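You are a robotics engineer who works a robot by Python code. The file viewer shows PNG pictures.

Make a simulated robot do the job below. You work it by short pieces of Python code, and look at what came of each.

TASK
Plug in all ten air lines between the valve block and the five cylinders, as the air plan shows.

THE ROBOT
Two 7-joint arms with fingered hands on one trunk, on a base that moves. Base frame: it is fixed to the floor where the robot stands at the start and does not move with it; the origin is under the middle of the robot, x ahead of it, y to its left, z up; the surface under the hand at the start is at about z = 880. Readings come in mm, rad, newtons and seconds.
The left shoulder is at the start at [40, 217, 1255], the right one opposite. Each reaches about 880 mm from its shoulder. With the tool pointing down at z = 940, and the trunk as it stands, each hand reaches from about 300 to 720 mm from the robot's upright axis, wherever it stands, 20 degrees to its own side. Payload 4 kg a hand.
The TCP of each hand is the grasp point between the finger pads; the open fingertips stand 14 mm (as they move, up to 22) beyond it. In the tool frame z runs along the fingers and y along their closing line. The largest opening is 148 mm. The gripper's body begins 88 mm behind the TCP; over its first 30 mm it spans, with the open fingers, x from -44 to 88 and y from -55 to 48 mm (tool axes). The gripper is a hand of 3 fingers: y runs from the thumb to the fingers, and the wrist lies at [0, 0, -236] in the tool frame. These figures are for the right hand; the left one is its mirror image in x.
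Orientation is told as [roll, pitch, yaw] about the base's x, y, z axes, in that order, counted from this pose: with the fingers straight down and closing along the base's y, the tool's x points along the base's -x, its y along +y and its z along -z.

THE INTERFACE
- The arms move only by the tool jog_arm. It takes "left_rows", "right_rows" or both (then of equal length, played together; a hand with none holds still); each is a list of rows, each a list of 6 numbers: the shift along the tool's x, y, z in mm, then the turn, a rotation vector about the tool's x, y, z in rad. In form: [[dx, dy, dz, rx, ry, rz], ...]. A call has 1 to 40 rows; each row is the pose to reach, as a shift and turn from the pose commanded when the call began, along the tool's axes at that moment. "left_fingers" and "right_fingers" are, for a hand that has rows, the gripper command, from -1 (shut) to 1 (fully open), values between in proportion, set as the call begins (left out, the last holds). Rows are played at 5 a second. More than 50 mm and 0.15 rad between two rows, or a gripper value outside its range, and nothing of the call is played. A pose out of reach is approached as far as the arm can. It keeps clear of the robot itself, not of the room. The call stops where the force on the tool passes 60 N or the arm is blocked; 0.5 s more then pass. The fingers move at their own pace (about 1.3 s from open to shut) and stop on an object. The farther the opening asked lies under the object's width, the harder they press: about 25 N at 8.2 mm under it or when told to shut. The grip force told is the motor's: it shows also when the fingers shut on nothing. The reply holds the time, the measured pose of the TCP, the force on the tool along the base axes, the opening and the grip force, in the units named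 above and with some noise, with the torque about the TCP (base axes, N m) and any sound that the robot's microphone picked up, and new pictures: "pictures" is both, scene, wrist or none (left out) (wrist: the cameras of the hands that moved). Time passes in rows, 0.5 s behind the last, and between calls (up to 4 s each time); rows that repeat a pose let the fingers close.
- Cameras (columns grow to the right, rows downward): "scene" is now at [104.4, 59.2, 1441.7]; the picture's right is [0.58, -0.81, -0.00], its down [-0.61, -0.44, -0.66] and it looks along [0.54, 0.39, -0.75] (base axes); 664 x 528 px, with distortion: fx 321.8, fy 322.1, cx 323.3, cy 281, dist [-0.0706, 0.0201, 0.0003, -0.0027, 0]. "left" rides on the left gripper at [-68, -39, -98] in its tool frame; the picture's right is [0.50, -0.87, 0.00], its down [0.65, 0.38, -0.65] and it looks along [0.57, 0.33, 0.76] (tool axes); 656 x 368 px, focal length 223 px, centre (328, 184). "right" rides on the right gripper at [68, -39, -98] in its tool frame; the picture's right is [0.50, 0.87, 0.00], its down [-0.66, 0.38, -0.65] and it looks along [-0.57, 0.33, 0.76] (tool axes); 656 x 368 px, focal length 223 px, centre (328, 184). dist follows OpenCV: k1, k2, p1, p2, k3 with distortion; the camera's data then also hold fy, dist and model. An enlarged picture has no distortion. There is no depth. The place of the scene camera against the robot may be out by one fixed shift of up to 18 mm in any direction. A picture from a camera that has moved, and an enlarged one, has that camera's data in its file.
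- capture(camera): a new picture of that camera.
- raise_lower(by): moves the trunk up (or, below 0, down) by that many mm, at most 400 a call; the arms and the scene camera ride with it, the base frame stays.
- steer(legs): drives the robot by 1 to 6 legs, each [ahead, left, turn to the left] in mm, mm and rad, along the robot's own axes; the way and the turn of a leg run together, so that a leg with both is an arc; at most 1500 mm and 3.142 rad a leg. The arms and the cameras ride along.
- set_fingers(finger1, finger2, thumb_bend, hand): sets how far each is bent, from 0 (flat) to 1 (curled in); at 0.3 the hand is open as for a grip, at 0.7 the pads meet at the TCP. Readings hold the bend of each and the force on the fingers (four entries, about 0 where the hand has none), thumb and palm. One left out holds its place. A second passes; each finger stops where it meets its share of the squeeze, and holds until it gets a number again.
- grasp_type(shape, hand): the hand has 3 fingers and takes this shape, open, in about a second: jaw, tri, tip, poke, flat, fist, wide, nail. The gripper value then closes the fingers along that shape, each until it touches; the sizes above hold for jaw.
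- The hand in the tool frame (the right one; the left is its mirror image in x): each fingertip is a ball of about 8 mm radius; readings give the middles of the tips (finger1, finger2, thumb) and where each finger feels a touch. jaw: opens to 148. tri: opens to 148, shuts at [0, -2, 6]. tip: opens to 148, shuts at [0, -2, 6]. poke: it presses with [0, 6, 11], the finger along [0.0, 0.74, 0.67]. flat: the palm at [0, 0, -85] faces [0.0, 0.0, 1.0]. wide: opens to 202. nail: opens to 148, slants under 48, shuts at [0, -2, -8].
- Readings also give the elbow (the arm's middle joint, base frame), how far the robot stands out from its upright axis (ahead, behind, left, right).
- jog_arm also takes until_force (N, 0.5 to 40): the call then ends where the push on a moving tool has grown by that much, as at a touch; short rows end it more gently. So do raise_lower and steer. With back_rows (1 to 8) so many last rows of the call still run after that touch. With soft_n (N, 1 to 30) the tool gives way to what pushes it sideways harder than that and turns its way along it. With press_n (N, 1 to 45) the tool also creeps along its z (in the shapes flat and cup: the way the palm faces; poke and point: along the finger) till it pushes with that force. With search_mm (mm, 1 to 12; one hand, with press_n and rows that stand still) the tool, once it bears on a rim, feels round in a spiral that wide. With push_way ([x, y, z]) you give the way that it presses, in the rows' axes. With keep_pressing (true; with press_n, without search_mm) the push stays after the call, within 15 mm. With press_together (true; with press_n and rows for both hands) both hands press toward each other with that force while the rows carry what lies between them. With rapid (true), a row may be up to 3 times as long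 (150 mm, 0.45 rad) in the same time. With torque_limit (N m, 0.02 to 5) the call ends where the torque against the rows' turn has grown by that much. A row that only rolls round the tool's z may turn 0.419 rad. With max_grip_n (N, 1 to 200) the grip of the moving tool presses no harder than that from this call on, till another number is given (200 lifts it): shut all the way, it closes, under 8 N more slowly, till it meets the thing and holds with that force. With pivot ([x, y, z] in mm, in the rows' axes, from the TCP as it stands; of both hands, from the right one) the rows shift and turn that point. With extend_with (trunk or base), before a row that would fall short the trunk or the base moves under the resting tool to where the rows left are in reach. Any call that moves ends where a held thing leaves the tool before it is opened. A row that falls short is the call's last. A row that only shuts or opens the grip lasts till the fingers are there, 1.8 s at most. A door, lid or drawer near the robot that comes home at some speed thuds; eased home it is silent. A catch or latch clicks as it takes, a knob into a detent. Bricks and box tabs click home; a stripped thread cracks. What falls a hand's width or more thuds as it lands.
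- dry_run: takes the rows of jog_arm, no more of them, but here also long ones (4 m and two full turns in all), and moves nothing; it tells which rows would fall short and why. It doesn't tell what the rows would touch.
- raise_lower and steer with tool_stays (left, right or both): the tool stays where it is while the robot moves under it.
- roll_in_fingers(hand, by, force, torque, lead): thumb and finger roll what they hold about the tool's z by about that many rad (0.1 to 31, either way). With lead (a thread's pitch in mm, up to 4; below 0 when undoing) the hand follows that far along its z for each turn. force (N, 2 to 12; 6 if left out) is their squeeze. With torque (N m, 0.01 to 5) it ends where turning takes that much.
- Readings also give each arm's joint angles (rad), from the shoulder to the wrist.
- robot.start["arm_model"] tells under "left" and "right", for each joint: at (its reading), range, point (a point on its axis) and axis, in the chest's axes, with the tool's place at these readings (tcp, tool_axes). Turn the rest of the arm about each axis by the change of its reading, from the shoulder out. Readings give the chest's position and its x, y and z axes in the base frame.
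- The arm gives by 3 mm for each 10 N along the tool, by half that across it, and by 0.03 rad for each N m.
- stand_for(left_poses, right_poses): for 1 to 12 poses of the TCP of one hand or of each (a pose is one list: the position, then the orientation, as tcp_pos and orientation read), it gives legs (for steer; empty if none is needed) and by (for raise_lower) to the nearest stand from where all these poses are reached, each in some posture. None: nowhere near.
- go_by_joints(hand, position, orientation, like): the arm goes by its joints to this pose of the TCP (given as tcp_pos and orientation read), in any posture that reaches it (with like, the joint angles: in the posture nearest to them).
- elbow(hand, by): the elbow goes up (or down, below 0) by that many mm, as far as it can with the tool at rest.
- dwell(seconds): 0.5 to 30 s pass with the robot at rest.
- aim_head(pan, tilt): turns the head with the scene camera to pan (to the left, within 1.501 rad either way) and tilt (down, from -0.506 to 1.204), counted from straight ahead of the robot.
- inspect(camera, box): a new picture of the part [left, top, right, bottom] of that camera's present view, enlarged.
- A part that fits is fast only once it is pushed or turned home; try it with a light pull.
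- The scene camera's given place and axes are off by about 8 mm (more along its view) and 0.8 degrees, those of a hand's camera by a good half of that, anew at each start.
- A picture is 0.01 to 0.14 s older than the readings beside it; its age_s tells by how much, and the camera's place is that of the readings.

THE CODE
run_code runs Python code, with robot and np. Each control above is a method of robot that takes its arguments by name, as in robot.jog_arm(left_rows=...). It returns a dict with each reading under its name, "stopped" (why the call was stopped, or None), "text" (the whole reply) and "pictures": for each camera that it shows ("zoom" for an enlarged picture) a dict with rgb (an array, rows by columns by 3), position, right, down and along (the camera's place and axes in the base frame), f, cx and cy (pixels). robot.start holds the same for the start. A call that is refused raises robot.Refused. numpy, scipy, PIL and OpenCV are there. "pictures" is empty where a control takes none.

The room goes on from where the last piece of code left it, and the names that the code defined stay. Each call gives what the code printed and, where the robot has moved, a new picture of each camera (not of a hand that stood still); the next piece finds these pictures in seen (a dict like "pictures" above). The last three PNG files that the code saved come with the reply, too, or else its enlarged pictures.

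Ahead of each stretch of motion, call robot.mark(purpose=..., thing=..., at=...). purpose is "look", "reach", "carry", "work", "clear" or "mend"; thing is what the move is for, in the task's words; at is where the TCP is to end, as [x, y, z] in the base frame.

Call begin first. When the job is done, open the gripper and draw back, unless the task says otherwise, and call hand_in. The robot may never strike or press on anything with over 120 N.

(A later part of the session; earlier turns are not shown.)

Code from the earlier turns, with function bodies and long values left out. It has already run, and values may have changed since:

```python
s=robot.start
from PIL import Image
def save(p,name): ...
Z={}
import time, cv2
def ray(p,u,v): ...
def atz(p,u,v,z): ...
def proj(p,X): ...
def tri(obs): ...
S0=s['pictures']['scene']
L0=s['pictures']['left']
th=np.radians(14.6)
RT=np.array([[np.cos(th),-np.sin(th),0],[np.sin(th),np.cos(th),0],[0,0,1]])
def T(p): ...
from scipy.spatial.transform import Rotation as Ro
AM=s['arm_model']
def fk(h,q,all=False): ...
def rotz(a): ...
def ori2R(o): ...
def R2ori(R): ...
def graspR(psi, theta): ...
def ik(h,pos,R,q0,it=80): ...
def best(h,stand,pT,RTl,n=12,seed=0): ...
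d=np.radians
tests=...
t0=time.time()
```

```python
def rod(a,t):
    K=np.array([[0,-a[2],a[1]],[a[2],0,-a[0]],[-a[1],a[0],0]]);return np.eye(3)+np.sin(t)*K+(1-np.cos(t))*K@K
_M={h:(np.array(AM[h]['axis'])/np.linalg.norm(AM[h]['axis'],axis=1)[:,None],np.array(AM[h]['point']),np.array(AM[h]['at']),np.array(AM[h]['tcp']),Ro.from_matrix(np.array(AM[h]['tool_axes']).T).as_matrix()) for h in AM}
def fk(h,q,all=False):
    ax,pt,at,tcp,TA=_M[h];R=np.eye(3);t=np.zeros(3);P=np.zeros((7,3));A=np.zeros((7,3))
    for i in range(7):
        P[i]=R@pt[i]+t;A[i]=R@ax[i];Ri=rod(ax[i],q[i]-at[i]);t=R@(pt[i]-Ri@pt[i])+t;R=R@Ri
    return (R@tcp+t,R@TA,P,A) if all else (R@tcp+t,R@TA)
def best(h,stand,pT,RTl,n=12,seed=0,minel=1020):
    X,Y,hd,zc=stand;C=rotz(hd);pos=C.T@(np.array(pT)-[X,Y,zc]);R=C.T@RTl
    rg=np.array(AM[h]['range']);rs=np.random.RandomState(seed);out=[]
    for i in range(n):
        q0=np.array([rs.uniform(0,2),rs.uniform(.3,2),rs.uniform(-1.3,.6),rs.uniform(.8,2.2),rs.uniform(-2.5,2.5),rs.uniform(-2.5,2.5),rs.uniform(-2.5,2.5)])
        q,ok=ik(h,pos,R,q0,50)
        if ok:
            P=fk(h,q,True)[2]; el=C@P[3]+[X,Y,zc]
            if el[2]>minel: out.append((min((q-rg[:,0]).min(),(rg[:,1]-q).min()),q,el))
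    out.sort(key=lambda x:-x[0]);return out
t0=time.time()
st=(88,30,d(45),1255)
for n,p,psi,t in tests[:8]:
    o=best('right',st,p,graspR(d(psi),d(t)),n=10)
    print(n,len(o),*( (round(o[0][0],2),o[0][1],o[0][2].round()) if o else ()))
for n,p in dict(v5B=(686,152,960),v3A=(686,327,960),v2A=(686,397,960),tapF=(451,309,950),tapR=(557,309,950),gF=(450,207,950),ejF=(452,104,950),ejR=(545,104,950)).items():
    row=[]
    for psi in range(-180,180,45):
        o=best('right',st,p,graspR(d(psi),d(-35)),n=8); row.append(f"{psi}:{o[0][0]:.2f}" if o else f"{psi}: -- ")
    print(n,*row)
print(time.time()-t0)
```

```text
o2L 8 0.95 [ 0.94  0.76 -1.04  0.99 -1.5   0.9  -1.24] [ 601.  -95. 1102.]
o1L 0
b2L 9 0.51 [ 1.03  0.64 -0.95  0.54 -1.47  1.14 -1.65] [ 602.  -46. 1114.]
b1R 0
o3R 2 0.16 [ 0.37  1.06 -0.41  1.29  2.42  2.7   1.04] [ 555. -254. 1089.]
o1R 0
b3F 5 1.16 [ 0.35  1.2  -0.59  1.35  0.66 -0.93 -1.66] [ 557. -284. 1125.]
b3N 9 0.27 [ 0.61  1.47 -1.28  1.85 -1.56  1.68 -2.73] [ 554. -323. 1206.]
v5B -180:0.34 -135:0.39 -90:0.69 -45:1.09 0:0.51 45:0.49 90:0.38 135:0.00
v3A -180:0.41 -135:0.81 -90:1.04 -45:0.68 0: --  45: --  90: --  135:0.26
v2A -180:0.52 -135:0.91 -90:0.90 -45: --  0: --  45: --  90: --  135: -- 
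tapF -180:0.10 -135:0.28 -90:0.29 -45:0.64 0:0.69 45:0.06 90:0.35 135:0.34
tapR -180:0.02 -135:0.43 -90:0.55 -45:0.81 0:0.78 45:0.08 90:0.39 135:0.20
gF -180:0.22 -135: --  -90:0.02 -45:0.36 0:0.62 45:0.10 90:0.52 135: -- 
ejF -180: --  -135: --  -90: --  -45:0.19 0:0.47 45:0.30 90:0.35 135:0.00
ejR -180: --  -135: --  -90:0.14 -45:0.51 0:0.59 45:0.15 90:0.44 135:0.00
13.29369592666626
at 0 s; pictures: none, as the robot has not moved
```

```python
for z in (880,868): print([T(atz(L0,*uv,z))[:2] for uv in [(264,174),(186,251),(468,2)]])
tgt=(RT@np.array([80,30,0.]))[:2]-np.array(s['robot x, y, heading'][:2]); turn=d(55)+th+0.002
v=rotz(-turn/2)[:2,:2]@tgt/(np.sin(turn/2)/(turn/2))
print(v,turn)
robot.mark(purpose='reach',thing='air lines right of the valve block',at=[200,410,1247])
r=robot.steer(legs=[[float(v[0]),float(v[1]),float(turn)]])
print(r['stopped'],r['robot x, y, heading'])
r=robot.aim_head(pan=-0.66,tilt=0.8)
print(r['text'])
```

```text
[array([356.68, 574.03]), array([ 349.74, 1013.1 ]), array([334.23, 116.03])]
[array([352.99, 583.75]), array([ 345.84, 1035.92]), array([329.86, 112.09])]
[93.32  2.58] 1.2167491593880533
None [71.8, 51.4, 1.206]
clock: 5.5
left_tcp_pos: [-185.2, 507.5, 1183.8]
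left_orientation: [-0.002, 0.002, 1.207]
left_ft_force: [-0.4, 0.3, -0.3]
left_wrist_torque: [0.01, 0.0, -0.01]
left_grip_width: 148.0
left_gripper_force: 0.1
left_shape: jaw
left_bend: [0.3, 0.3, 0.3]
left_finger forces: [0.0, 0.0, 0.0, 0.0, 0.0, 0.0]
left_fingertips: [[-70.7, 41.2, 6.7], [71.4, 40.7, 6.3], [0.2, -82.0, 6.8]]
left_joint angles: [-0.084, 2.066, 0.288, 2.094, -1.607, 1.784, -1.532]
left_elbow: [-398.6, 320.9, 1436.9]
right_tcp_pos: [198.2, 414.1, 1246.9]
right_orientation: [-0.003, 0.002, 1.203]
right_ft_force: [-0.7, -0.1, 0.8]
right_wrist_torque: [0.02, 0.03, 0.02]
right_grip_width: 148.1
right_gripper_force: 0.0
right_shape: jaw
right_bend: [0.3, 0.3, 0.3]
right_finger forces: [0.1, 0.0, 0.1, 0.0, 0.1, 0.0]
right_fingertips: [[72.1, 41.2, 6.5], [-70.6, 41.4, 5.7], [-0.4, -81.5, 6.0]]
right_joint angles: [1.96, 0.194, -1.295, 1.735, -1.972, 2.313, 2.375]
right_elbow: [445.0, 304.5, 1398.3]
trunk travel left (down, up): [-425.0, 81.0]
robot x, y, heading: [71.8, 51.4, 1.206]
stands out: [466.0, 276.0, 617.0, 316.0]
chest position: [68.6, 56.2, 1253.7]
chest axes: [[0.3575, 0.9339, -0.0036], [-0.9339, 0.3575, -0.0018], [-0.0004, 0.004, 1.0]]
head pan, tilt: [-0.658, 0.799]
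at 5 s; pictures: scene, right, left
```

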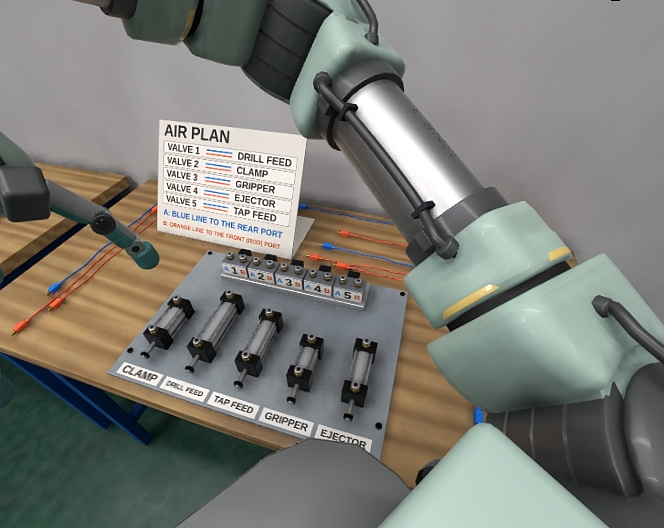

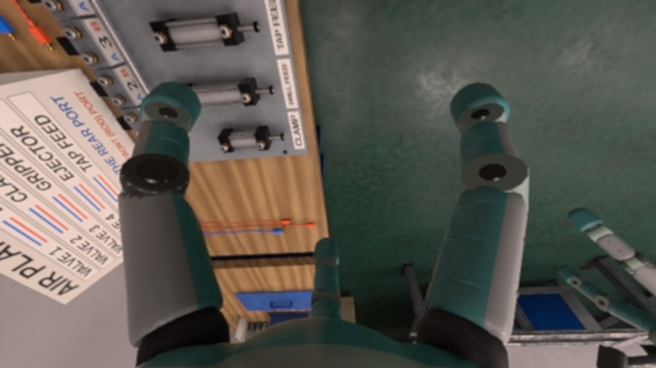

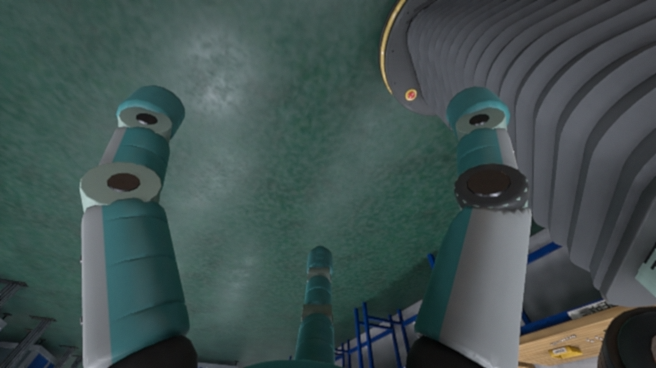

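```python
import pickle
LOG=[]   # (tag, picture, readings)
last=r
def zoom(cam,box,tag=None):
    r=robot.inspect(camera=cam,box=[int(b) for b in box]);p=r['pictures']['zoom'];p['cam']=cam
    p['rd']={k:v for k,v in r.items() if k not in('pictures','text')}
    if tag: Z[tag]=p
    LOG.append((tag,p));return p
S1=seen['scene'];R1=seen['right']
zoom('scene',[150,112,315,262],'plan2')
print(list(Z['plan2']['rd'].keys()))
for n,b in dict(sa=[205,222,315,310],sb=[275,240,385,328],sc=[135,275,245,363],sd=[220,295,330,383],se=[280,320,390,408]).items(): zoom('scene',b,n)
for n,b in dict(ra=[40,10,150,130],rb=[145,5,275,75],rc=[170,70,290,160]).items(): zoom('right',b,n)
print([Z[k]['rd'].get('right_tcp_pos') for k in ('sa','sb','sc','sd','se')])
def sheet(ims,name,cols=2):
    ims=[np.asarray(i['rgb'] if isinstance(i,dict) else i,dtype=np.uint8) for i in ims]
    H=max(i.shape[0] for i in ims);W=max(i.shape[1] for i in ims);rows=-(-len(ims)//cols)
    o=np.zeros((H*rows,W*cols,3),np.uint8)
    for k,i in enumerate(ims): o[k//cols*H:k//cols*H+i.shape[0],k%cols*W:k%cols*W+i.shape[1]]=i
    Image.fromarray(o).save(name)
sheet([Z[k] for k in('plan2','sa','sb','sc')],'a.png');sheet([Z[k] for k in('sd','se')],'b.png');sheet([Z[k] for k in('ra','rb','rc')],'c.png')
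```

```text
['stopped', '3.37 times; it has an f, cx and cy of its own']
[None, None, None, None, None]
at 5 s; pictures: a.png, b.png, c.png
```

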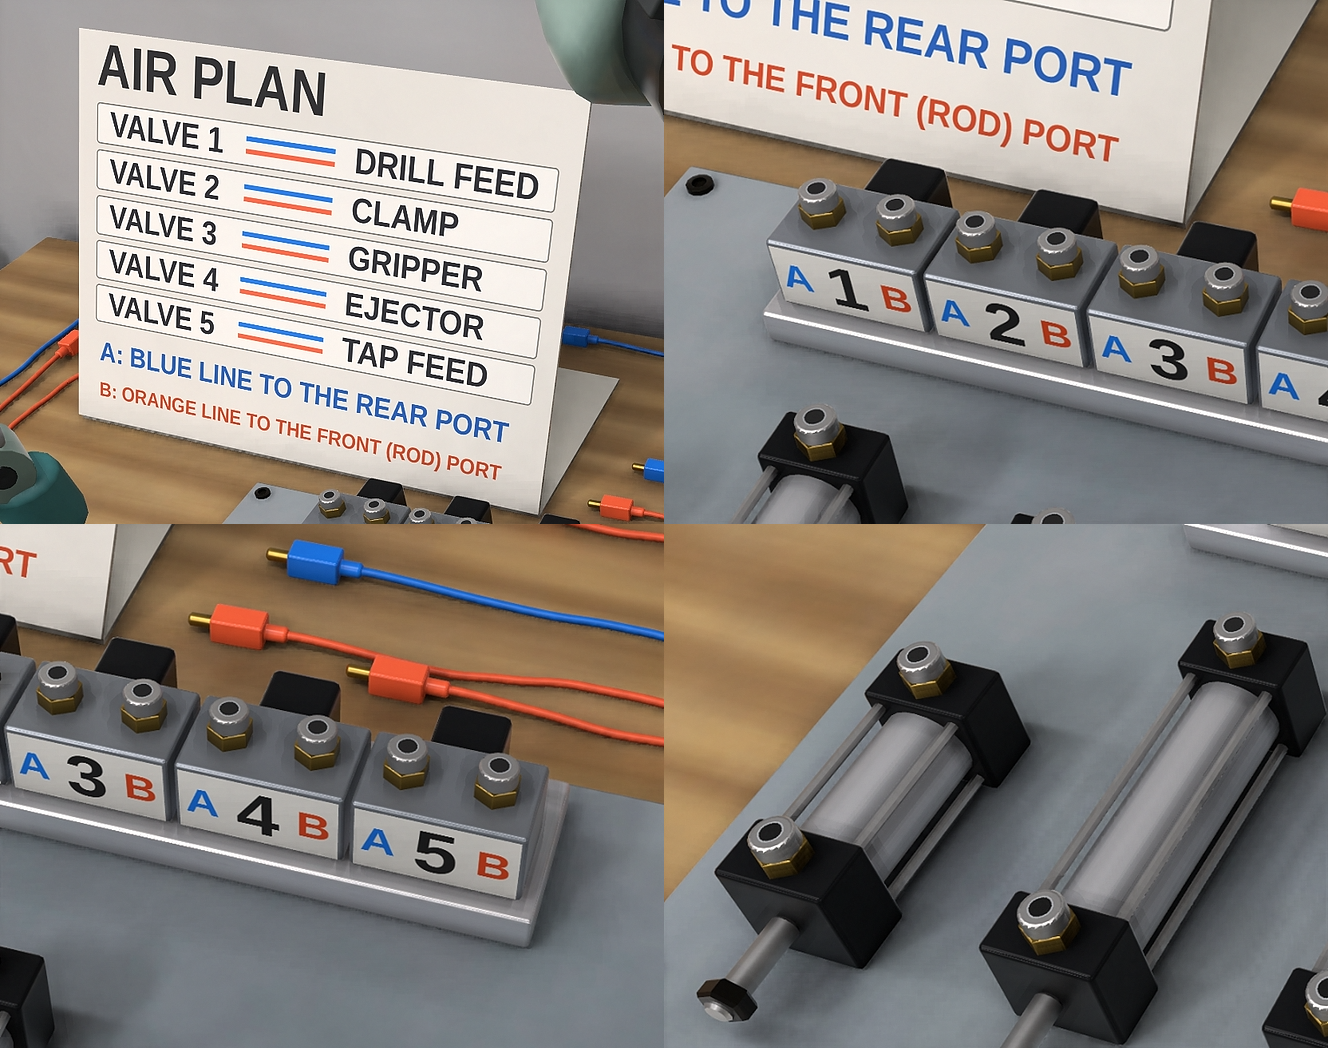

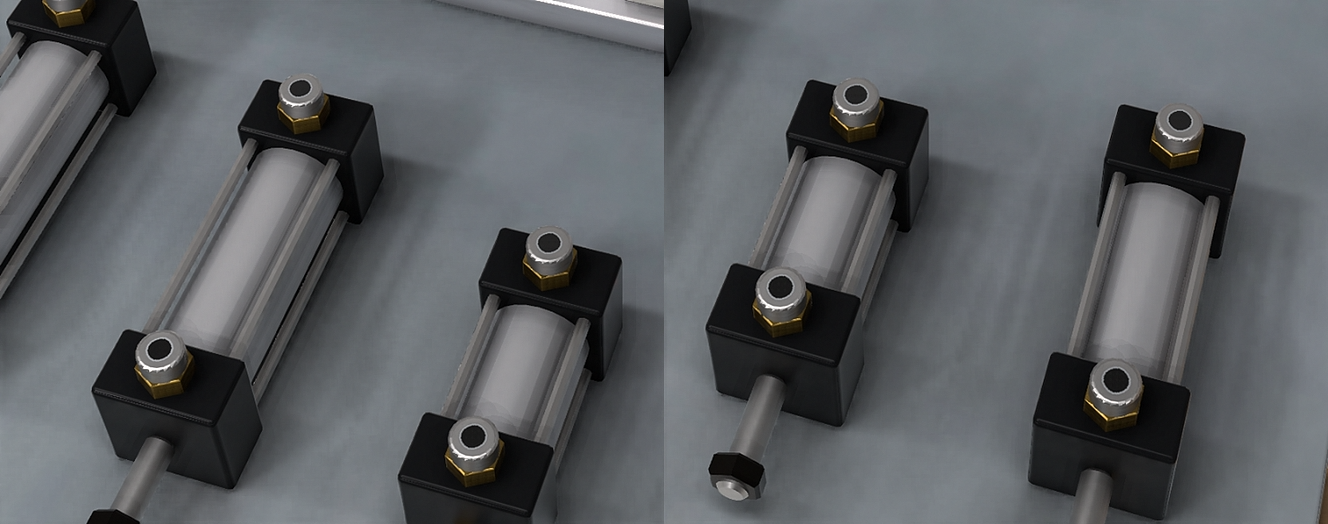

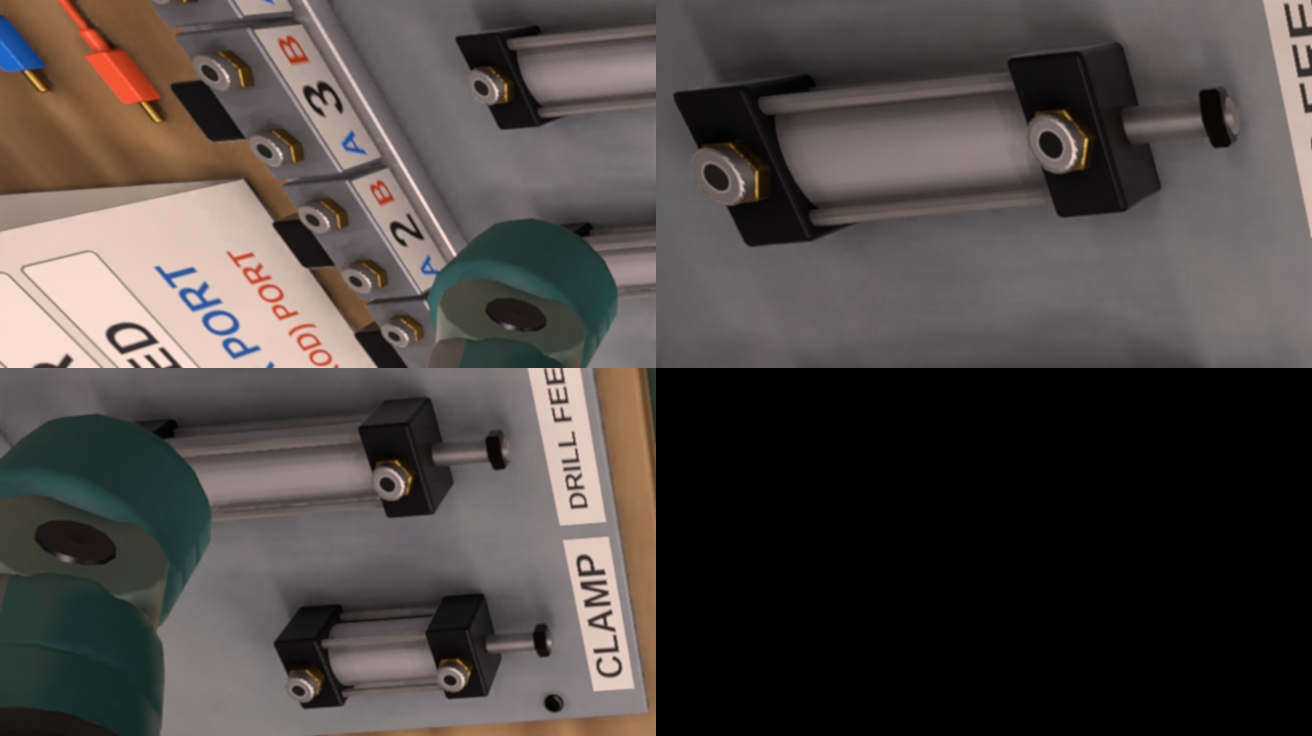

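```python
from scipy.optimize import least_squares
from scipy import ndimage as ndi
def cv(p,cam,stand=0,hd=0.):
    q=dict(p);q['cam']=cam;q['stand']=stand;q['hd']=hd
    if not p.get('tf'):
        for k in('position','right','down','along'): q[k]=RT.T@np.array(p[k],float)
        q['tf']=True
    return q
def hole(p,u,v,rad):
    g=np.asarray(p['rgb']).astype(float).mean(2);u0,v0=int(round(u)),int(round(v));w=int(rad*2.2)+3
    x0,y0=max(u0-w,0),max(v0-w,0);sub=ndi.gaussian_filter(g[y0:v0+w+1,x0:u0+w+1],0.7)
    yy,xx=np.mgrid[:sub.shape[0],:sub.shape[1]];rr=np.hypot(xx+x0-u,yy+y0-v)
    lo=np.percentile(sub[rr<rad*0.6],20);hi=np.median(sub[(rr>rad*1.15)&(rr<rad*1.7)])
    lab,n=ndi.label(sub<(lo+hi)/2);c=np.unravel_index(np.argmin(np.where(rr<rad*0.6,sub,999)),sub.shape);m=lab==lab[c]
    return xx[m].mean()+x0,yy[m].mean()+y0,np.sqrt(m.sum()/np.pi)
OBS=[]
def addobs(p,dct,rad,sig=0.7):
    for n,uv in dct.items():
        u,v,rr=hole(p,*uv,rad)
        if np.hypot(u-uv[0],v-uv[1])>rad*0.6 or rr>rad*1.6: print('bad',n,uv,u,v,rr);u,v=uv;OBS.append((p,n,u,v,2.0))
        else: OBS.append((p,n,u,v,sig))
h0=-th;h1=1.206-th
addobs(cv(Z['v1'],'scene',0,h0),{'2A':(327,191),'2B':(429,216),'3A':(534,241),'3B':(640,266),'drR':(110,415)},11)
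addobs(cv(Z['v2'],'scene',0,h0),{'3B':(68,215),'4A':(160,237),'4B':(254,260),'5A':(350,283),'5B':(448,307)},10)
addobs(cv(Z['c1'],'scene',0,h0),{'grR':(219,75),'grF':(143,217),'ejR':(494,109),'ejF':(419,303)},9)
addobs(cv(Z['plate'],'scene',0,h0),dict(clR=(155,137),clF=(103,194),drF=(193,221),taR=(343,173),taF=(289,249)),3.5)
addobs(cv(Z['sa'],'scene',1,h1),{'1A':(154,188),'1B':(232,204),'2A':(311,221),'2B':(393,238),'3A':(476,256),'3B':(561,273),'drR':(151,416)},9)
addobs(cv(Z['sb'],'scene',1,h1),{'3A':(57,149),'3B':(143,167),'4A':(230,185),'4B':(318,203),'5A':(408,222),'5B':(500,241)},9)
addobs(cv(Z['sc'],'scene',1,h1),{'clR':(256,133),'clF':(108,307),'drR':(570,102),'drF':(376,382)},10)
addobs(cv(Z['sd'],'scene',1,h1),{'taR':(301,88),'taF':(159,349),'grR':(549,242),'grF':(474,436)},10)
addobs(cv(Z['se'],'scene',1,h1),{'grR':(192,94),'grF':(116,286),'ejR':(515,120),'ejF':(452,379)},10)
addobs(cv(Z['ra'],'right',1,h1),{'3B':(209,74),'3A':(263,151),'2B':(312,217),'2A':(355,279),'1B':(392,333),'taR':(482,88)},7)
addobs(cv(Z['rb'],'right',1,h1),{'taR':(60,175),'taF':(395,146)},13)
addobs(cv(Z['rc'],'right',1,h1),{'drF':(388,115),'clR':(299,323),'clF':(452,311)},6)
addobs(cv(Z['rl2'],'right',0,h0),{'5B':(526,141),'5A':(558,146),'4B':(591,152),'4A':(623,157),'ejR':(546,8)},3,1.0)
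PN=['1A','1B','2A','2B','3A','3B','4A','4B','5A','5B','clR','clF','drR','drF','taR','taF','grR','grF','ejR','ejF']
CAL={'scene':np.zeros(9),'right':np.zeros(6),'left':np.zeros(6)};ODO={0:np.zeros(3),1:np.zeros(3)}
def corr(p,cal=None,odo=None):
    cal=CAL if cal is None else cal
    c=cal[p['cam']];M=np.stack([p['right'],p['down'],p['along']],1);U,_,Vt=np.linalg.svd(M);M=U@Vt
    pos=p['position']+M@c[3:6]
    if p['cam']=='scene': pos=pos+rotz(p['hd'])@c[6:9]
    M=M@Ro.from_rotvec(c[:3]).as_matrix()
    if odo is not None:
        o=odo[p['stand']];Rz=rotz(o[2]);pos=Rz@pos+[o[0],o[1],0];M=Rz@M
    q=dict(p);q.update(position=pos,right=M[:,0],down=M[:,1],along=M[:,2]);return q
PORT={}
for n in PN:
    o=[x for x in OBS if x[1]==n][0];PORT[n]=atz(o[0],o[2],o[3],935)
EXTRA=[]
def BA(ref=1,verbose=True):
    global CAL,ODO
    sts=[k for k in ODO if k!=ref];names=list(PORT)
    def un(x):
        cal={'scene':x[:9],'right':x[9:15],'left':x[15:21]};odo={ref:np.zeros(3)};i=21
        for k in sts: odo[k]=x[i:i+3];i+=3
        return cal,odo,dict(zip(names,x[i:].reshape(-1,3)))
    groups={}
    for o in OBS: groups.setdefault(id(o[0]),[]).append(o)
    def res(x):
        cal,odo,P=un(x);r=[]
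        for g in groups.values():
            q=corr(g[0][0],cal,odo);X=np.array([P[o[1]] for o in g]);uv=proj(q,X)+OFF
            dep=(X-q['position'])@q['along']
            sg=np.hypot([o[4] for o in g],q['f']*(0.0004+0.15/dep))
            r.append(((uv-np.array([o[2:4] for o in g]))/sg[:,None]).ravel())
        r.append(cal['scene']/np.r_[[.012]*3,[7]*3,[9]*3]);r.append(cal['right']/np.r_[[.007]*3,[4]*3]);r.append(cal['left']/np.r_[[.007]*3,[4]*3])
        for k in sts: r.append(odo[k]/[5,5,.008])
        V=np.array([P[n] for n in PN[:10]]);r.append((np.diff(V,2,axis=0)/0.1).ravel());r.append(np.diff(V[:,2])/0.02)
        r.append(np.diff([P[n][2] for n in PN[10:]])/0.1)
        for f in EXTRA: r.append(np.atleast_1d(f(cal,odo,P)))
        return np.concatenate(r)
    x0=np.r_[CAL['scene'],CAL['right'],CAL['left'],np.concatenate([ODO[k] for k in sts]),np.concatenate([PORT[n] for n in names])]
    sol=least_squares(res,x0,x_scale='jac',loss='soft_l1',f_scale=2)
    CAL,ODO,P=un(sol.x);PORT.update(P)
    sd=un(np.sqrt(np.diag(np.linalg.inv(sol.jac.T@sol.jac))))
    if verbose:
        print('rms',np.sqrt(np.mean(sol.fun**2)),'max',np.abs(sol.fun).max())
        for k in CAL: print(k,np.degrees(CAL[k][:3]),CAL[k][3:],'sd',np.degrees(sd[0][k][:3]),sd[0][k][3:])
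        print({k:(v[:2],round(float(np.degrees(v[2])),2)) for k,v in ODO.items()})
        for n in names: print(n,PORT[n],sd[2][n])
    return sol
OFF=-0.5
sol=BA()
print([Z[k]['position'] for k in('ra','rb','rc')],R1['position'],[Z[k]['along'] for k in('ra','rb','rc')])
```

```text
bad clF (103, 194) 102.89285714285714 191.07142857142858 2.985410660720923
bad taR (343, 173) 342.0 170.5 2.763953195770684
bad 5B (526, 141) 527.55 142.35 2.5231325220201604
bad 5A (558, 146) 560.5083333333333 148.08333333333334 6.180387232371033
bad 4B (591, 152) 593.51 154.18 5.641895835477563
bad 4A (623, 157) 621.734693877551 153.16836734693877 7.898654169668588
rms 0.30075100615316425 max 1.6871223409899296
scene [0.02 0.1  0.78] [ 3.66 -2.99  7.68  1.    1.29 -5.31] sd [0.21 0.32 0.29] [3.02 4.74 4.93 3.66 3.35 6.76]
right [-0.2   0.48 -0.1 ] [-0.92 -0.63 -1.92] sd [0.26 0.32 0.29] [3.64 3.64 3.91]
left [ 0. -0. -0.] [ 0. -0. -0.] sd [0.4 0.4 0.4] [4. 4. 4.]
{1: (array([0., 0.]), 0.0), 0: (array([-2.23,  0.4 ]), -0.01)}
1A [683.86 455.31 942.58] [10.71  6.96  8.29]
1B [683.36 420.94 942.58] [10.63  6.47  8.29]
2A [682.86 386.58 942.58] [10.56  6.01  8.29]
2B [682.36 352.22 942.58] [10.49  5.59  8.29]
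3A [681.85 317.87 942.58] [10.43  5.22  8.29]
3B [681.33 283.53 942.58] [10.37  4.91  8.29]
4A [680.82 249.2  942.57] [10.32  4.67  8.29]
4B [680.31 214.88 942.57] [10.27  4.51  8.29]
5A [679.82 180.56 942.57] [10.23  4.44  8.29]
5B [679.32 146.24 942.57] [10.2   4.46  8.29]
clR [534.44 504.25 935.83] [8.17 7.41 8.43]
clF [453.79 505.43 935.83] [6.8  7.25 8.43]
drR [578.32 402.52 935.84] [8.73 5.96 8.43]
drF [452.46 404.41 935.84] [6.53 5.66 8.43]
taR [556.83 302.02 935.84] [8.13 4.63 8.43]
taF [451.22 303.36 935.85] [6.32 4.34 8.43]
grR [520.31 201.62 935.85] [7.41 3.83 8.43]
grF [449.92 202.59 935.85] [6.2  3.61 8.43]
ejR [539.19 100.7  935.86] [7.69 4.05 8.43]
ejF [448.61 101.81 935.86] [6.14 3.74 8.43]
[array([ 210.4,  335.2, 1345.3]), array([ 210.4,  335.2, 1345.3]), array([ 210.4,  335.2, 1345.3])] [ 210.4  335.2 1345.3] [array([-0.1 ,  0.64, -0.76]), array([-0.1 ,  0.64, -0.76]), array([-0.1 ,  0.64, -0.76])]
at 5 s; pictures: none, as the robot has not moved
```

```python
from scipy.spatial.transform import RotationSpline, Slerp
from scipy.interpolate import CubicSpline, PchipInterpolator
STAND=1
def pose(h,r=None):
    r=r or last
    return RT.T@np.array(r[h+'_tcp_pos']),RT.T@ori2R(r[h+'_orientation'])
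def hdg(): return last['robot x, y, heading'][2]-th
HIST=[]
def upd(r):
    global last
    last=r;HIST.append({k:v for k,v in r.items() if k!='pictures'});return r
def zoom(cam,box,tag=None):
    r=robot.inspect(camera=cam,box=[int(round(b)) for b in box]);p=cv(r['pictures']['zoom'],cam,STAND,hdg())
    p['rd']={k:v for k,v in last.items() if k not in('pictures','text')}
    if tag: Z[tag]=p
    LOG.append((tag,p));return p
def cap(cam):
    r=robot.capture(camera=cam);p=cv(r['pictures'][cam],cam,STAND,hdg());p['rd']={k:v for k,v in last.items() if k not in('pictures','text')};return p
def rows_for(h,wps,step=42,ang=0.13,ease=2,start=None):
    p0,R0_=start or pose(h);P=[p0]+[np.array(w[0],float) for w in wps];Rs=[R0_]+[w[1] for w in wps]
    rr=Ro.from_matrix(np.array(Rs))
    seg=[max(np.linalg.norm(P[i+1]-P[i])/step,(rr[i].inv()*rr[i+1]).magnitude()/ang,1e-3) for i in range(len(wps))]
    t=np.r_[0,np.cumsum(seg)];tt=np.linspace(0,t[-1],400)
    pp=PchipInterpolator(t,np.array(P))(tt);RR=Slerp(t,rr)(np.clip(tt,0,t[-1]))
    ds=np.maximum(np.linalg.norm(np.diff(pp,axis=0),axis=1)/step,(RR[:-1].inv()*RR[1:]).magnitude()/ang)+1e-9
    S=np.r_[0,np.cumsum(ds)];L=S[-1]
    ramp=[(k+1)/(ease+1) for k in range(ease)] if L>2 else []
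    n=max(int(np.ceil(L-2*sum(ramp))),1);w=np.array(ramp+[1]*n+ramp[::-1]);ss=np.cumsum(w)/w.sum()*L
    ti=np.clip(np.interp(ss,S,tt),0,t[-1]);pp=PchipInterpolator(t,np.array(P))(ti);RR=Slerp(t,rr)(ti).as_matrix()
    rows=[];prev=np.zeros(3)
    for p,R in zip(pp,RR):
        rv=Ro.from_matrix(R0_.T@R).as_rotvec();a=np.linalg.norm(rv)
        if a>1e-6:
            alt=rv/a*(a-2*np.pi)
            if np.linalg.norm(alt-prev)<np.linalg.norm(rv-prev): rv=alt
        prev=rv;rows.append([float(x) for x in np.r_[R0_.T@(p-p0),rv]])
    return rows
def dry(h,wps,**k):
    rows=rows_for(h,wps,**k);r=robot.dry_run(**{h+'_rows':rows[:40]});print(len(rows),r['text']);return r
def show(h,r=None):
    r=r or last;p,R=pose(h,r);e=-R[:,1]
    print('stop',r['stopped'],'t',r['clock'],'p',p,'z',R[:,2],'F',RT.T@np.array(r[h+'_ft_force']),'w',r[h+'_grip_width'],r[h+'_gripper_force'],'q',np.array(r[h+'_joint angles']),'el',T(r[h+'_elbow']).round(),'ch',r['chest position'][2],{k:v for k,v in r.items() if 'sound' in k or 'heard' in k})
def go(h,wps,w=None,step=42,ang=0.13,ease=2,hold=0,**kw):
    rows=rows_for(h,wps,step,ang,ease);rows+= [rows[-1]]*hold;a={h+'_rows':rows}
    if w is not None: a[h+'_fingers']=float(np.clip(-1+2*w/148,-1,1))
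    r=upd(robot.jog_arm(**a,**kw));show(h);return r
def mark(purpose,thing,pT): robot.mark(purpose=purpose,thing=thing,at=[float(round(x,1)) for x in RT@np.array(pT,float)])
S1c=cv(Z['sb'],'scene',1,h1)
for uv in [(315,38),(240,103),(398,153)]: print(atz(corr(S1c),*uv,887))
W1=([600,130,1120],graspR(d(35),d(25)));W2=([830,232,965],graspR(d(90),d(55)))
dry('right',[W1,W2]);
print(pose('right'))
```

```text
[835.73 259.04 887.  ]
[784.76 278.5  887.  ]
[772.72 205.13 887.  ]
21 every row is in reach
right fingertips at the last pose, as now bent (base frame): [[818.0, 433.0, 928.0], [681.0, 397.0, 928.0], [732.0, 483.0, 1029.0]]
(array([ 296.18,  350.77, 1246.9 ]), array([[-0.58, -0.81,  0.  ],
       [-0.81,  0.58, -0.  ],
       [ 0.  , -0.  , -1.  ]]))
at 5 s; pictures: scene
```

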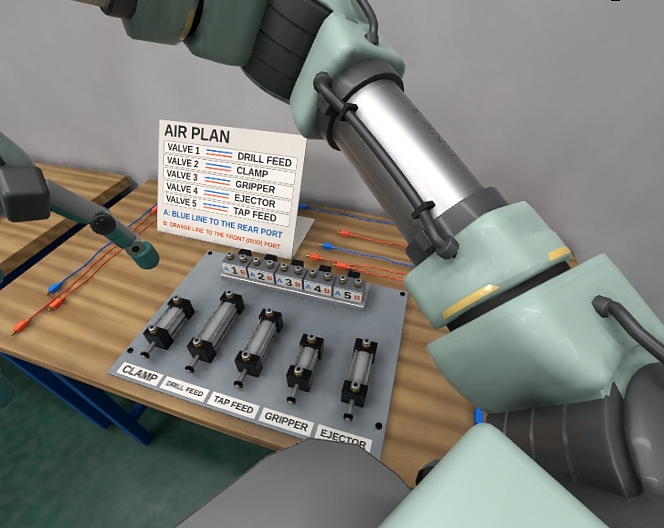

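```python
mark('reach','blue air line',W2[0])
r=go('right',[W1],w=34)
print(r['text'])
```

```text
stop None t 8.4 p [ 601.74  128.98 1119.9 ] z [ 0.34  0.25 -0.91] F [-0.31  0.39 -0.8 ] w 36.3 0.0 q [ 2.07  1.36 -1.78  2.47 -2.36  1.95  0.79] el [ 621. -187. 1300.] ch 1254.5 {}
clock: 8.4
left_tcp_pos: [-184.6, 506.7, 1184.9]
left_orientation: [-0.002, 0.002, 1.207]
left_ft_force: [0.1, 0.6, 0.0]
left_wrist_torque: [0.0, 0.03, -0.02]
left_grip_width: 148.0
left_gripper_force: 0.0
left_shape: jaw
left_bend: [0.3, 0.3, 0.3]
left_finger forces: [0.0, 0.0, 0.0, 0.0, 0.0, 0.1]
left_fingertips: [[-70.7, 41.2, 6.7], [71.4, 40.7, 6.3], [0.2, -82.0, 6.8]]
left_joint angles: [-0.089, 2.066, 0.288, 2.089, -1.607, 1.782, -1.536]
left_elbow: [-399.0, 321.3, 1434.1]
right_tcp_pos: [549.8, 276.5, 1119.9]
right_orientation: [-0.437, -0.005, 2.436]
right_ft_force: [-0.4, 0.3, -0.8]
right_wrist_torque: [0.04, 0.0, -0.01]
right_grip_width: 36.3
right_gripper_force: 0.0
right_shape: jaw
right_bend: [0.61, 0.61, 0.6]
right_finger forces: [0.0, 0.0, 0.0, 0.0, 0.0, 0.1]
right_fingertips: [[21.0, 13.2, 4.6], [-21.8, 12.5, 4.2], [0.0, -24.9, 4.4]]
right_joint angles: [2.066, 1.363, -1.778, 2.468, -2.363, 1.953, 0.785]
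right_elbow: [648.0, -24.2, 1300.1]
right joints allow a turn about the tool's z of: [2.269, -3.84]
trunk travel left (down, up): [-425.0, 81.0]
robot x, y, heading: [71.8, 51.4, 1.206]
stands out: [429.0, 276.0, 615.0, 634.0]
chest position: [71.6, 55.3, 1254.5]
chest axes: [[0.3575, 0.9339, -0.0027], [-0.9339, 0.3575, -0.0001], [0.0009, 0.0025, 1.0]]
head pan, tilt: [-0.658, 0.799]
at 8 s; pictures: scene, right
```

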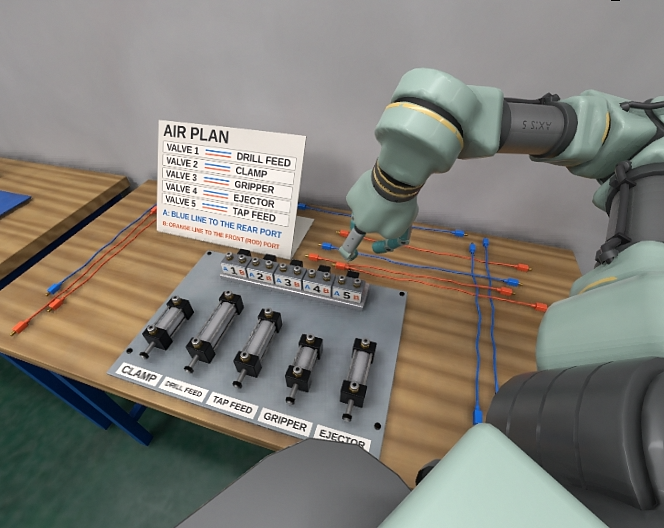

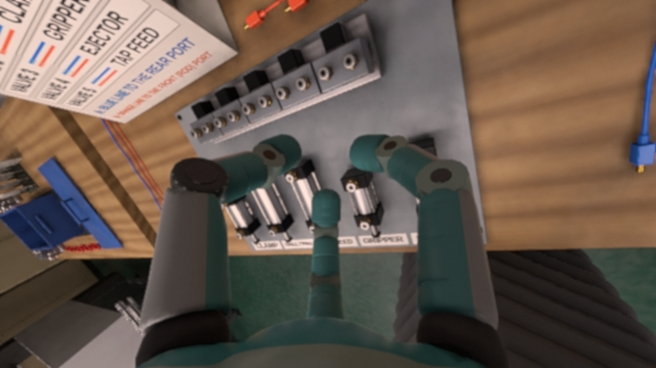

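```python
def zat(cam,p,X,w,h,tag=None):
    uv=proj(corr(p),X)[0];W,H=(664,528) if cam=='scene' else (656,368)
    l=np.clip(uv[0]-w/2,0,W-w);t=np.clip(uv[1]-h/2,0,H-h);return zoom(cam,[l,t,l+w,t+h],tag)
def auto(p,names=None,sig=0.7,verb=False):
    q=corr(p);H,W=p['rgb'].shape[:2];got={}
    for n in names or PN:
        X=PORT[n];dep=(X-q['position'])@q['along']
        if dep<20: continue
        u,v=proj(q,X)[0];cs=abs((X-q['position'])[2])/np.linalg.norm(X-q['position']);rad=3.2*q['f']/dep*np.sqrt(cs)
        if not(2.5*rad<u<W-2.5*rad and 2.5*rad<v<H-2.5*rad): continue
        g=ndi.gaussian_filter(np.asarray(p['rgb']).astype(float).mean(2),rad*0.5)-ndi.gaussian_filter(np.asarray(p['rgb']).astype(float).mean(2),rad*1.2)
        yy,xx=np.mgrid[:H,:W];m=np.hypot(xx-u,yy-v)<rad*SEARCH;k=np.unravel_index(np.argmin(np.where(m,g,999)),g.shape)
        try: uu,vv,rr=hole(p,k[1],k[0],rad)
        except Exception: continue
        ok=0.6*rad<rr<1.35*rad and np.hypot(uu-k[1],vv-k[0])<0.5*rad
        if verb: print(n,np.round([u,v,uu,vv,rad,rr],1),ok)
        if ok: got[n]=(uu,vv)
    return got
SEARCH=1.8
def draw(p,pts,r=3):
    im=np.ascontiguousarray(np.asarray(p['rgb'] if isinstance(p,dict) else p,dtype=np.uint8)).copy()
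    for n,uv in pts.items():
        cv2.circle(im,(int(round(uv[0])),int(round(uv[1]))),r,(0,255,0),1);cv2.putText(im,str(n),(int(uv[0])+8,int(uv[1])-8),0,0.45,(255,255,0),1)
    return im
zoom('right',[180,100,470,260],'f');zoom('right',[185,50,385,162],'r2a');zoom('right',[225,150,405,250],'r2b');zoom('right',[230,0,340,62],'r2c')
zoom('scene',[440,215,560,320],'cr2');zoom('scene',[320,180,440,280],'hand')
G={k:auto(Z[k],verb=True) for k in('r2a','r2b')}
sheet([Z['f'],draw(Z['r2a'],G['r2a']),draw(Z['r2b'],G['r2b']),Z['r2c']],'a.png');sheet([Z['cr2'],Z['hand']],'b.png')
```

```text
1A [ 18.6 262.6  25.3 276.    4.5   5.5] False
1B [ 56.4 244.3  45.6 256.6   4.8   8.8] False
2A [ 97.6 224.4  89.8 214.    5.2   5.5] False
2B [142.5 202.6 161.1 202.    5.6   9.8] False
3A [191.8 178.8 179.3 172.3   6.    6.7] False
3B [246.  152.7 266.7 152.6   6.5  11.2] False
4A [305.9 123.7 311.  141.8   7.1   7.3] False
4B [372.6  91.5 377.5 110.5   7.7   7.9] False
5A [447.1  55.4 452.   75.6   8.3   9. ] False
clF [ 42.5 306.8  46.4 294.2   3.8   7.1] False
drR [ 59.2  93.6  66.6 103.2   5.1   9.6] False
drF [164.4 295.5 162.9 284.3   4.5   8.3] False
taR [230.   92.1 224.4  87.9   6.1   9.1] False
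taF [314.8 281.4 306.7 274.7   5.3   9.7] False
grR [454.7 122.9 458.8 139.    7.1   8. ] False
grF [504.5 263.8 503.9 246.4   6.4   9.7] False
at 8 s; pictures: a.png, b.png
```

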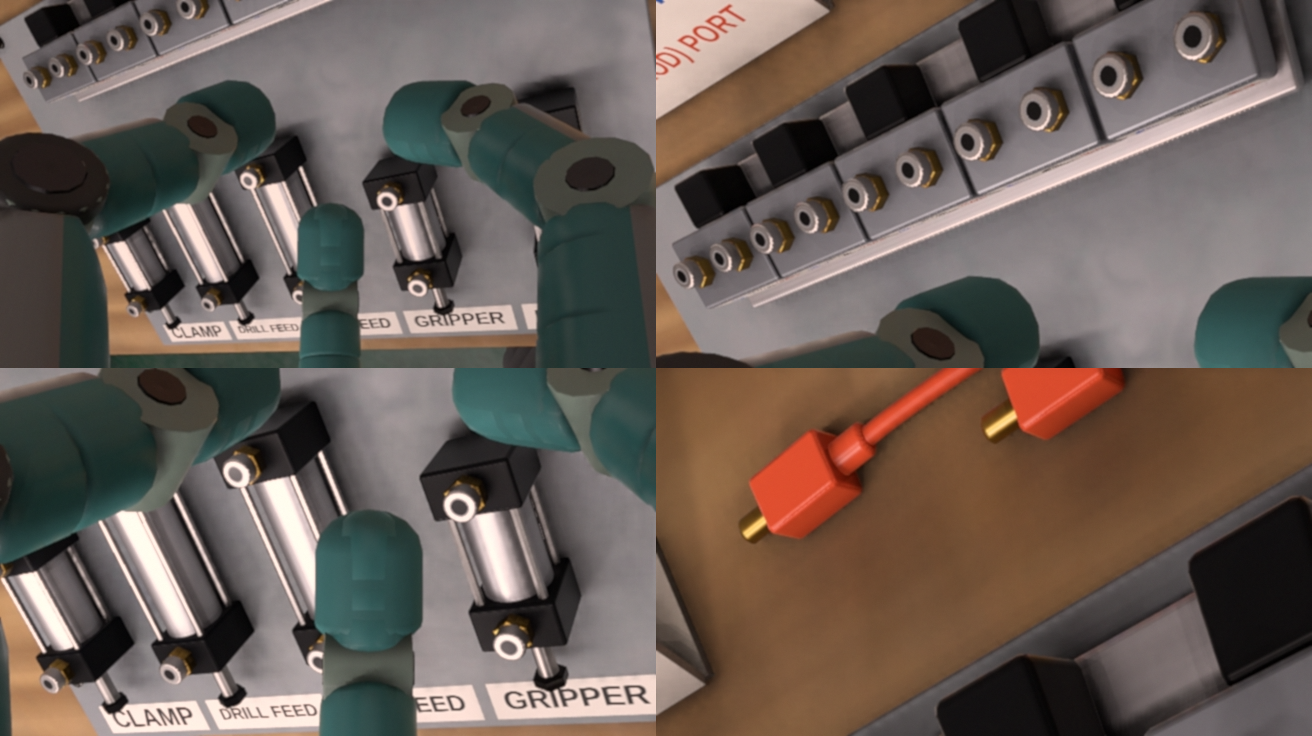

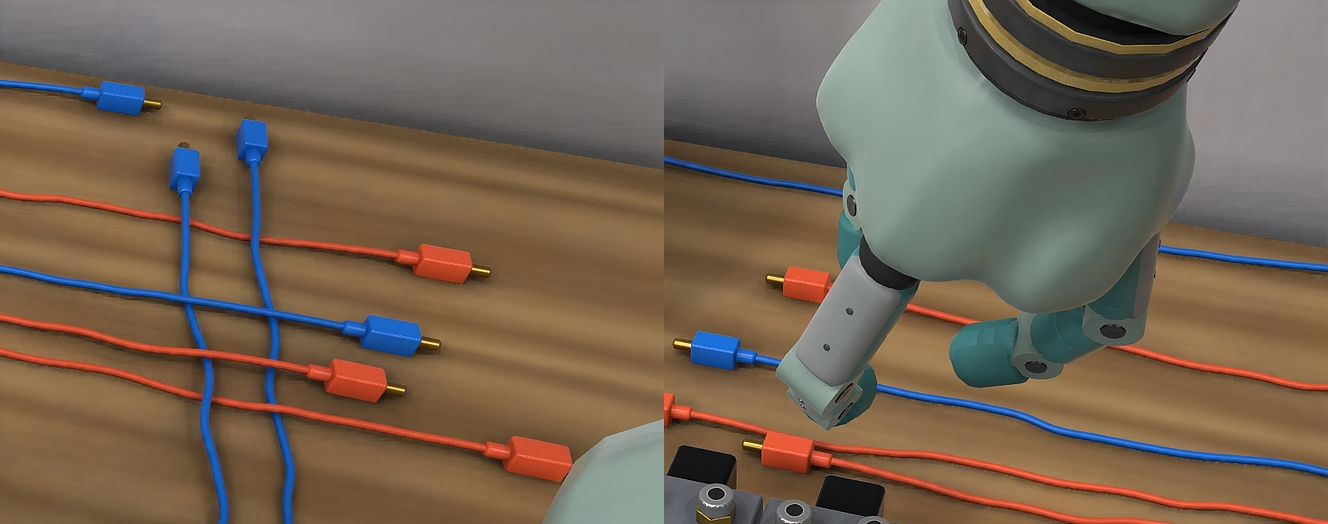

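```python
addobs(Z['r2a'],{'1A':(25,276),'1B':(66,257),'2A':(108,237),'2B':(152,216),'3A':(199,194),'3B':(252,170),'4A':(311,142),'4B':(378,110),'5A':(452,76),'5B':(536,37)},6)
addobs(Z['r2b'],{'clF':(51,314),'drF':(171,304),'taR':(236,103),'grR':(459,139),'grF':(509,279)},5)
sol=BA()
def toolcam(p,h='right'):
    q=corr(p);P,R=pose(h,p['rd']);o=dict(q)
    o['position']=R.T@(q['position']-P)
    for k in('right','down','along'): o[k]=R.T@q[k]
    return o
pn=Z['f'];P,R=pose('right');print('nominal cam in tool',R.T@(pn['position']-P),R.T@pn['right'],R.T@pn['along'])
tc=toolcam(Z['f'])
def onplane(p,u,v,n,c):
    o,dd=ray(p,u,v);return o+dd*(c-n@o)/(n@dd)
for nm,az,sg,pts in [('f1',30,-1,[(590,174),(476,105)]),('th',-90,1,[(50,163),(201,127)])]:
    er=np.array([np.cos(d(az)),np.sin(d(az)),0]);el=np.array([-er[1],er[0],0])
    for uv in pts:
        X=onplane(tc,*uv,el,sg*10);print(nm,'r,z',round(X@er,1),round(X[2],1))
print(proj(tc,np.array(last['right_fingertips'])),Z['f']['f'])
```

```text
bad 2A (108, 237) 103.7560975609756 239.3170731707317 5.108953969950291
bad 2B (152, 216) 148.2872340425532 218.2872340425532 5.4700209598571305
bad clF (51, 314) 47.57142857142857 316.0816326530612 3.949327084834294
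bad drF (171, 304) 168.91666666666666 306.56666666666666 4.370193722368317
bad taR (236, 103) 235.0229007633588 106.16030534351145 6.457444935117649
rms 0.4107844301612308 max 2.0126047534151805
scene [0.14 0.45 0.89] [ 1.7  -0.81  6.1   0.95  1.28 -6.36] sd [0.15 0.21 0.17] [2.04 4.4  4.63 3.17 2.95 6.51]
right [-0.27  0.16  0.03] [ 1.68 -3.45 -3.46] sd [0.13 0.17 0.2 ] [2.12 2.39 3.83]
left [-0. -0. -0.] [-0.  0.  0.] sd [0.4 0.4 0.4] [4. 4. 4.]
{1: (array([0., 0.]), 0.0), 0: (array([-2.03,  1.4 ]), -0.02)}
1A [678.91 448.61 946.94] [0.61 1.84 4.97]
1B [678.34 414.64 946.94] [0.66 1.76 4.97]
2A [677.75 380.66 946.94] [0.74 1.7  4.97]
2B [677.15 346.7  946.94] [0.84 1.67 4.97]
3A [676.54 312.75 946.94] [0.95 1.66 4.97]
3B [675.94 278.8  946.94] [1.06 1.67 4.97]
4A [675.35 244.86 946.94] [1.18 1.71 4.97]
4B [674.77 210.91 946.94] [1.3  1.77 4.97]
5A [674.2  176.95 946.94] [1.43 1.84 4.97]
5B [673.64 142.99 946.94] [1.56 1.94 4.97]
clR [531.85 498.34 939.31] [0.83 1.78 4.97]
clF [451.8  499.69 939.32] [1.1  1.77 4.97]
drR [574.9  397.45 939.33] [0.83 1.58 4.97]
drF [450.   399.75 939.34] [1.09 1.55 4.97]
taR [553.11 297.8  939.35] [0.97 1.52 4.97]
taF [448.22 299.68 939.38] [1.21 1.53 4.97]
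grR [516.45 198.79 939.4 ] [1.32 1.7  4.97]
grF [446.44 200.03 939.42] [1.48 1.75 4.97]
ejR [534.82  98.6  939.42] [1.69 2.04 4.97]
ejF [444.8  100.16 939.43] [1.8  2.1  4.97]
nominal cam in tool [ 66.58 -38.42 -97.1 ] [ 0.5   0.87 -0.  ] [-0.57  0.33  0.76]
f1 r,z 51.7 -39.2
f1 r,z 40.5 -10.4
th r,z 53.0 -37.0
th r,z 34.1 -13.2
[[416.37 134.36]
 [327.51 240.18]
 [237.14 132.33]] 505.3
at 8 s; pictures: none, as the robot has not moved
```

```python
EXTRA=[lambda c,o,P:[(np.linalg.norm(P['1A']-P['5B'])-306)/0.1,(np.linalg.norm(P['clF'][1]-P['ejF'][1])-399.9)/0.2]]
sol=BA(verbose=False)
print(tri([(corr(Z['r2c']),97,163),(corr(S1c),191,94)]),'o2 pin tip')
print(tri([(corr(Z['r2c']),340,64),(corr(S1c),348,146)]),'o3 pin tip')
for uv in [(268,29),(315,38),(361,46)]: print(atz(corr(S1c),*uv,890))
for h in HIST: print(h['left_tcp_pos'])
print(seen['right']['position'],RT@Z['f']['position'])
```

```text
(array([789.99, 298.76, 880.07]), [0.9, 0.9]) o2 pin tip
(array([775.85, 223.6 , 880.55]), [0.9, 0.9]) o3 pin tip
[831.51 276.07 890.  ]
[831.14 254.11 890.  ]
[831.32 232.97 890.  ]
[-184.6, 506.7, 1184.9]
[ 596.8  228.2 1223.8] [ 596.8  228.2 1223.8]
at 8 s; pictures: none, as the robot has not moved
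```

```python
W2=([834,222,948],graspR(d(90),d(52)))
Wm=([770,170,1030],graspR(d(72),d(43)))
r=go('right',[Wm,W2])
print(r['right_fingertips'])
pr=cap('right');ps=cap('scene')
zat('right',pr,[834,255,884],130,73,'p2r');zat('scene',ps,[834,245,900],110,88,'p2s')
P,R=pose('right');print(R.T@(pr['position']-P))
```

```text
stop None t 12.2 p [833.84 220.23 947.3 ] z [ 0.    0.79 -0.62] F [-0.48  0.95 -0.5 ] w 35.1 0.0 q [ 1.16  1.21 -1.54  1.09 -0.76  0.81 -1.59] el [ 634. -136. 1197.] ch 1258.7 {}
[[22.1, 12.9, 5.5], [-21.7, 13.3, 6.4], [0.0, -24.9, 4.4]]
[ 68.11 -40.16 -99.02]
at 12 s; pictures: scene, right, 042_zoom.png, 043_zoom.png
```

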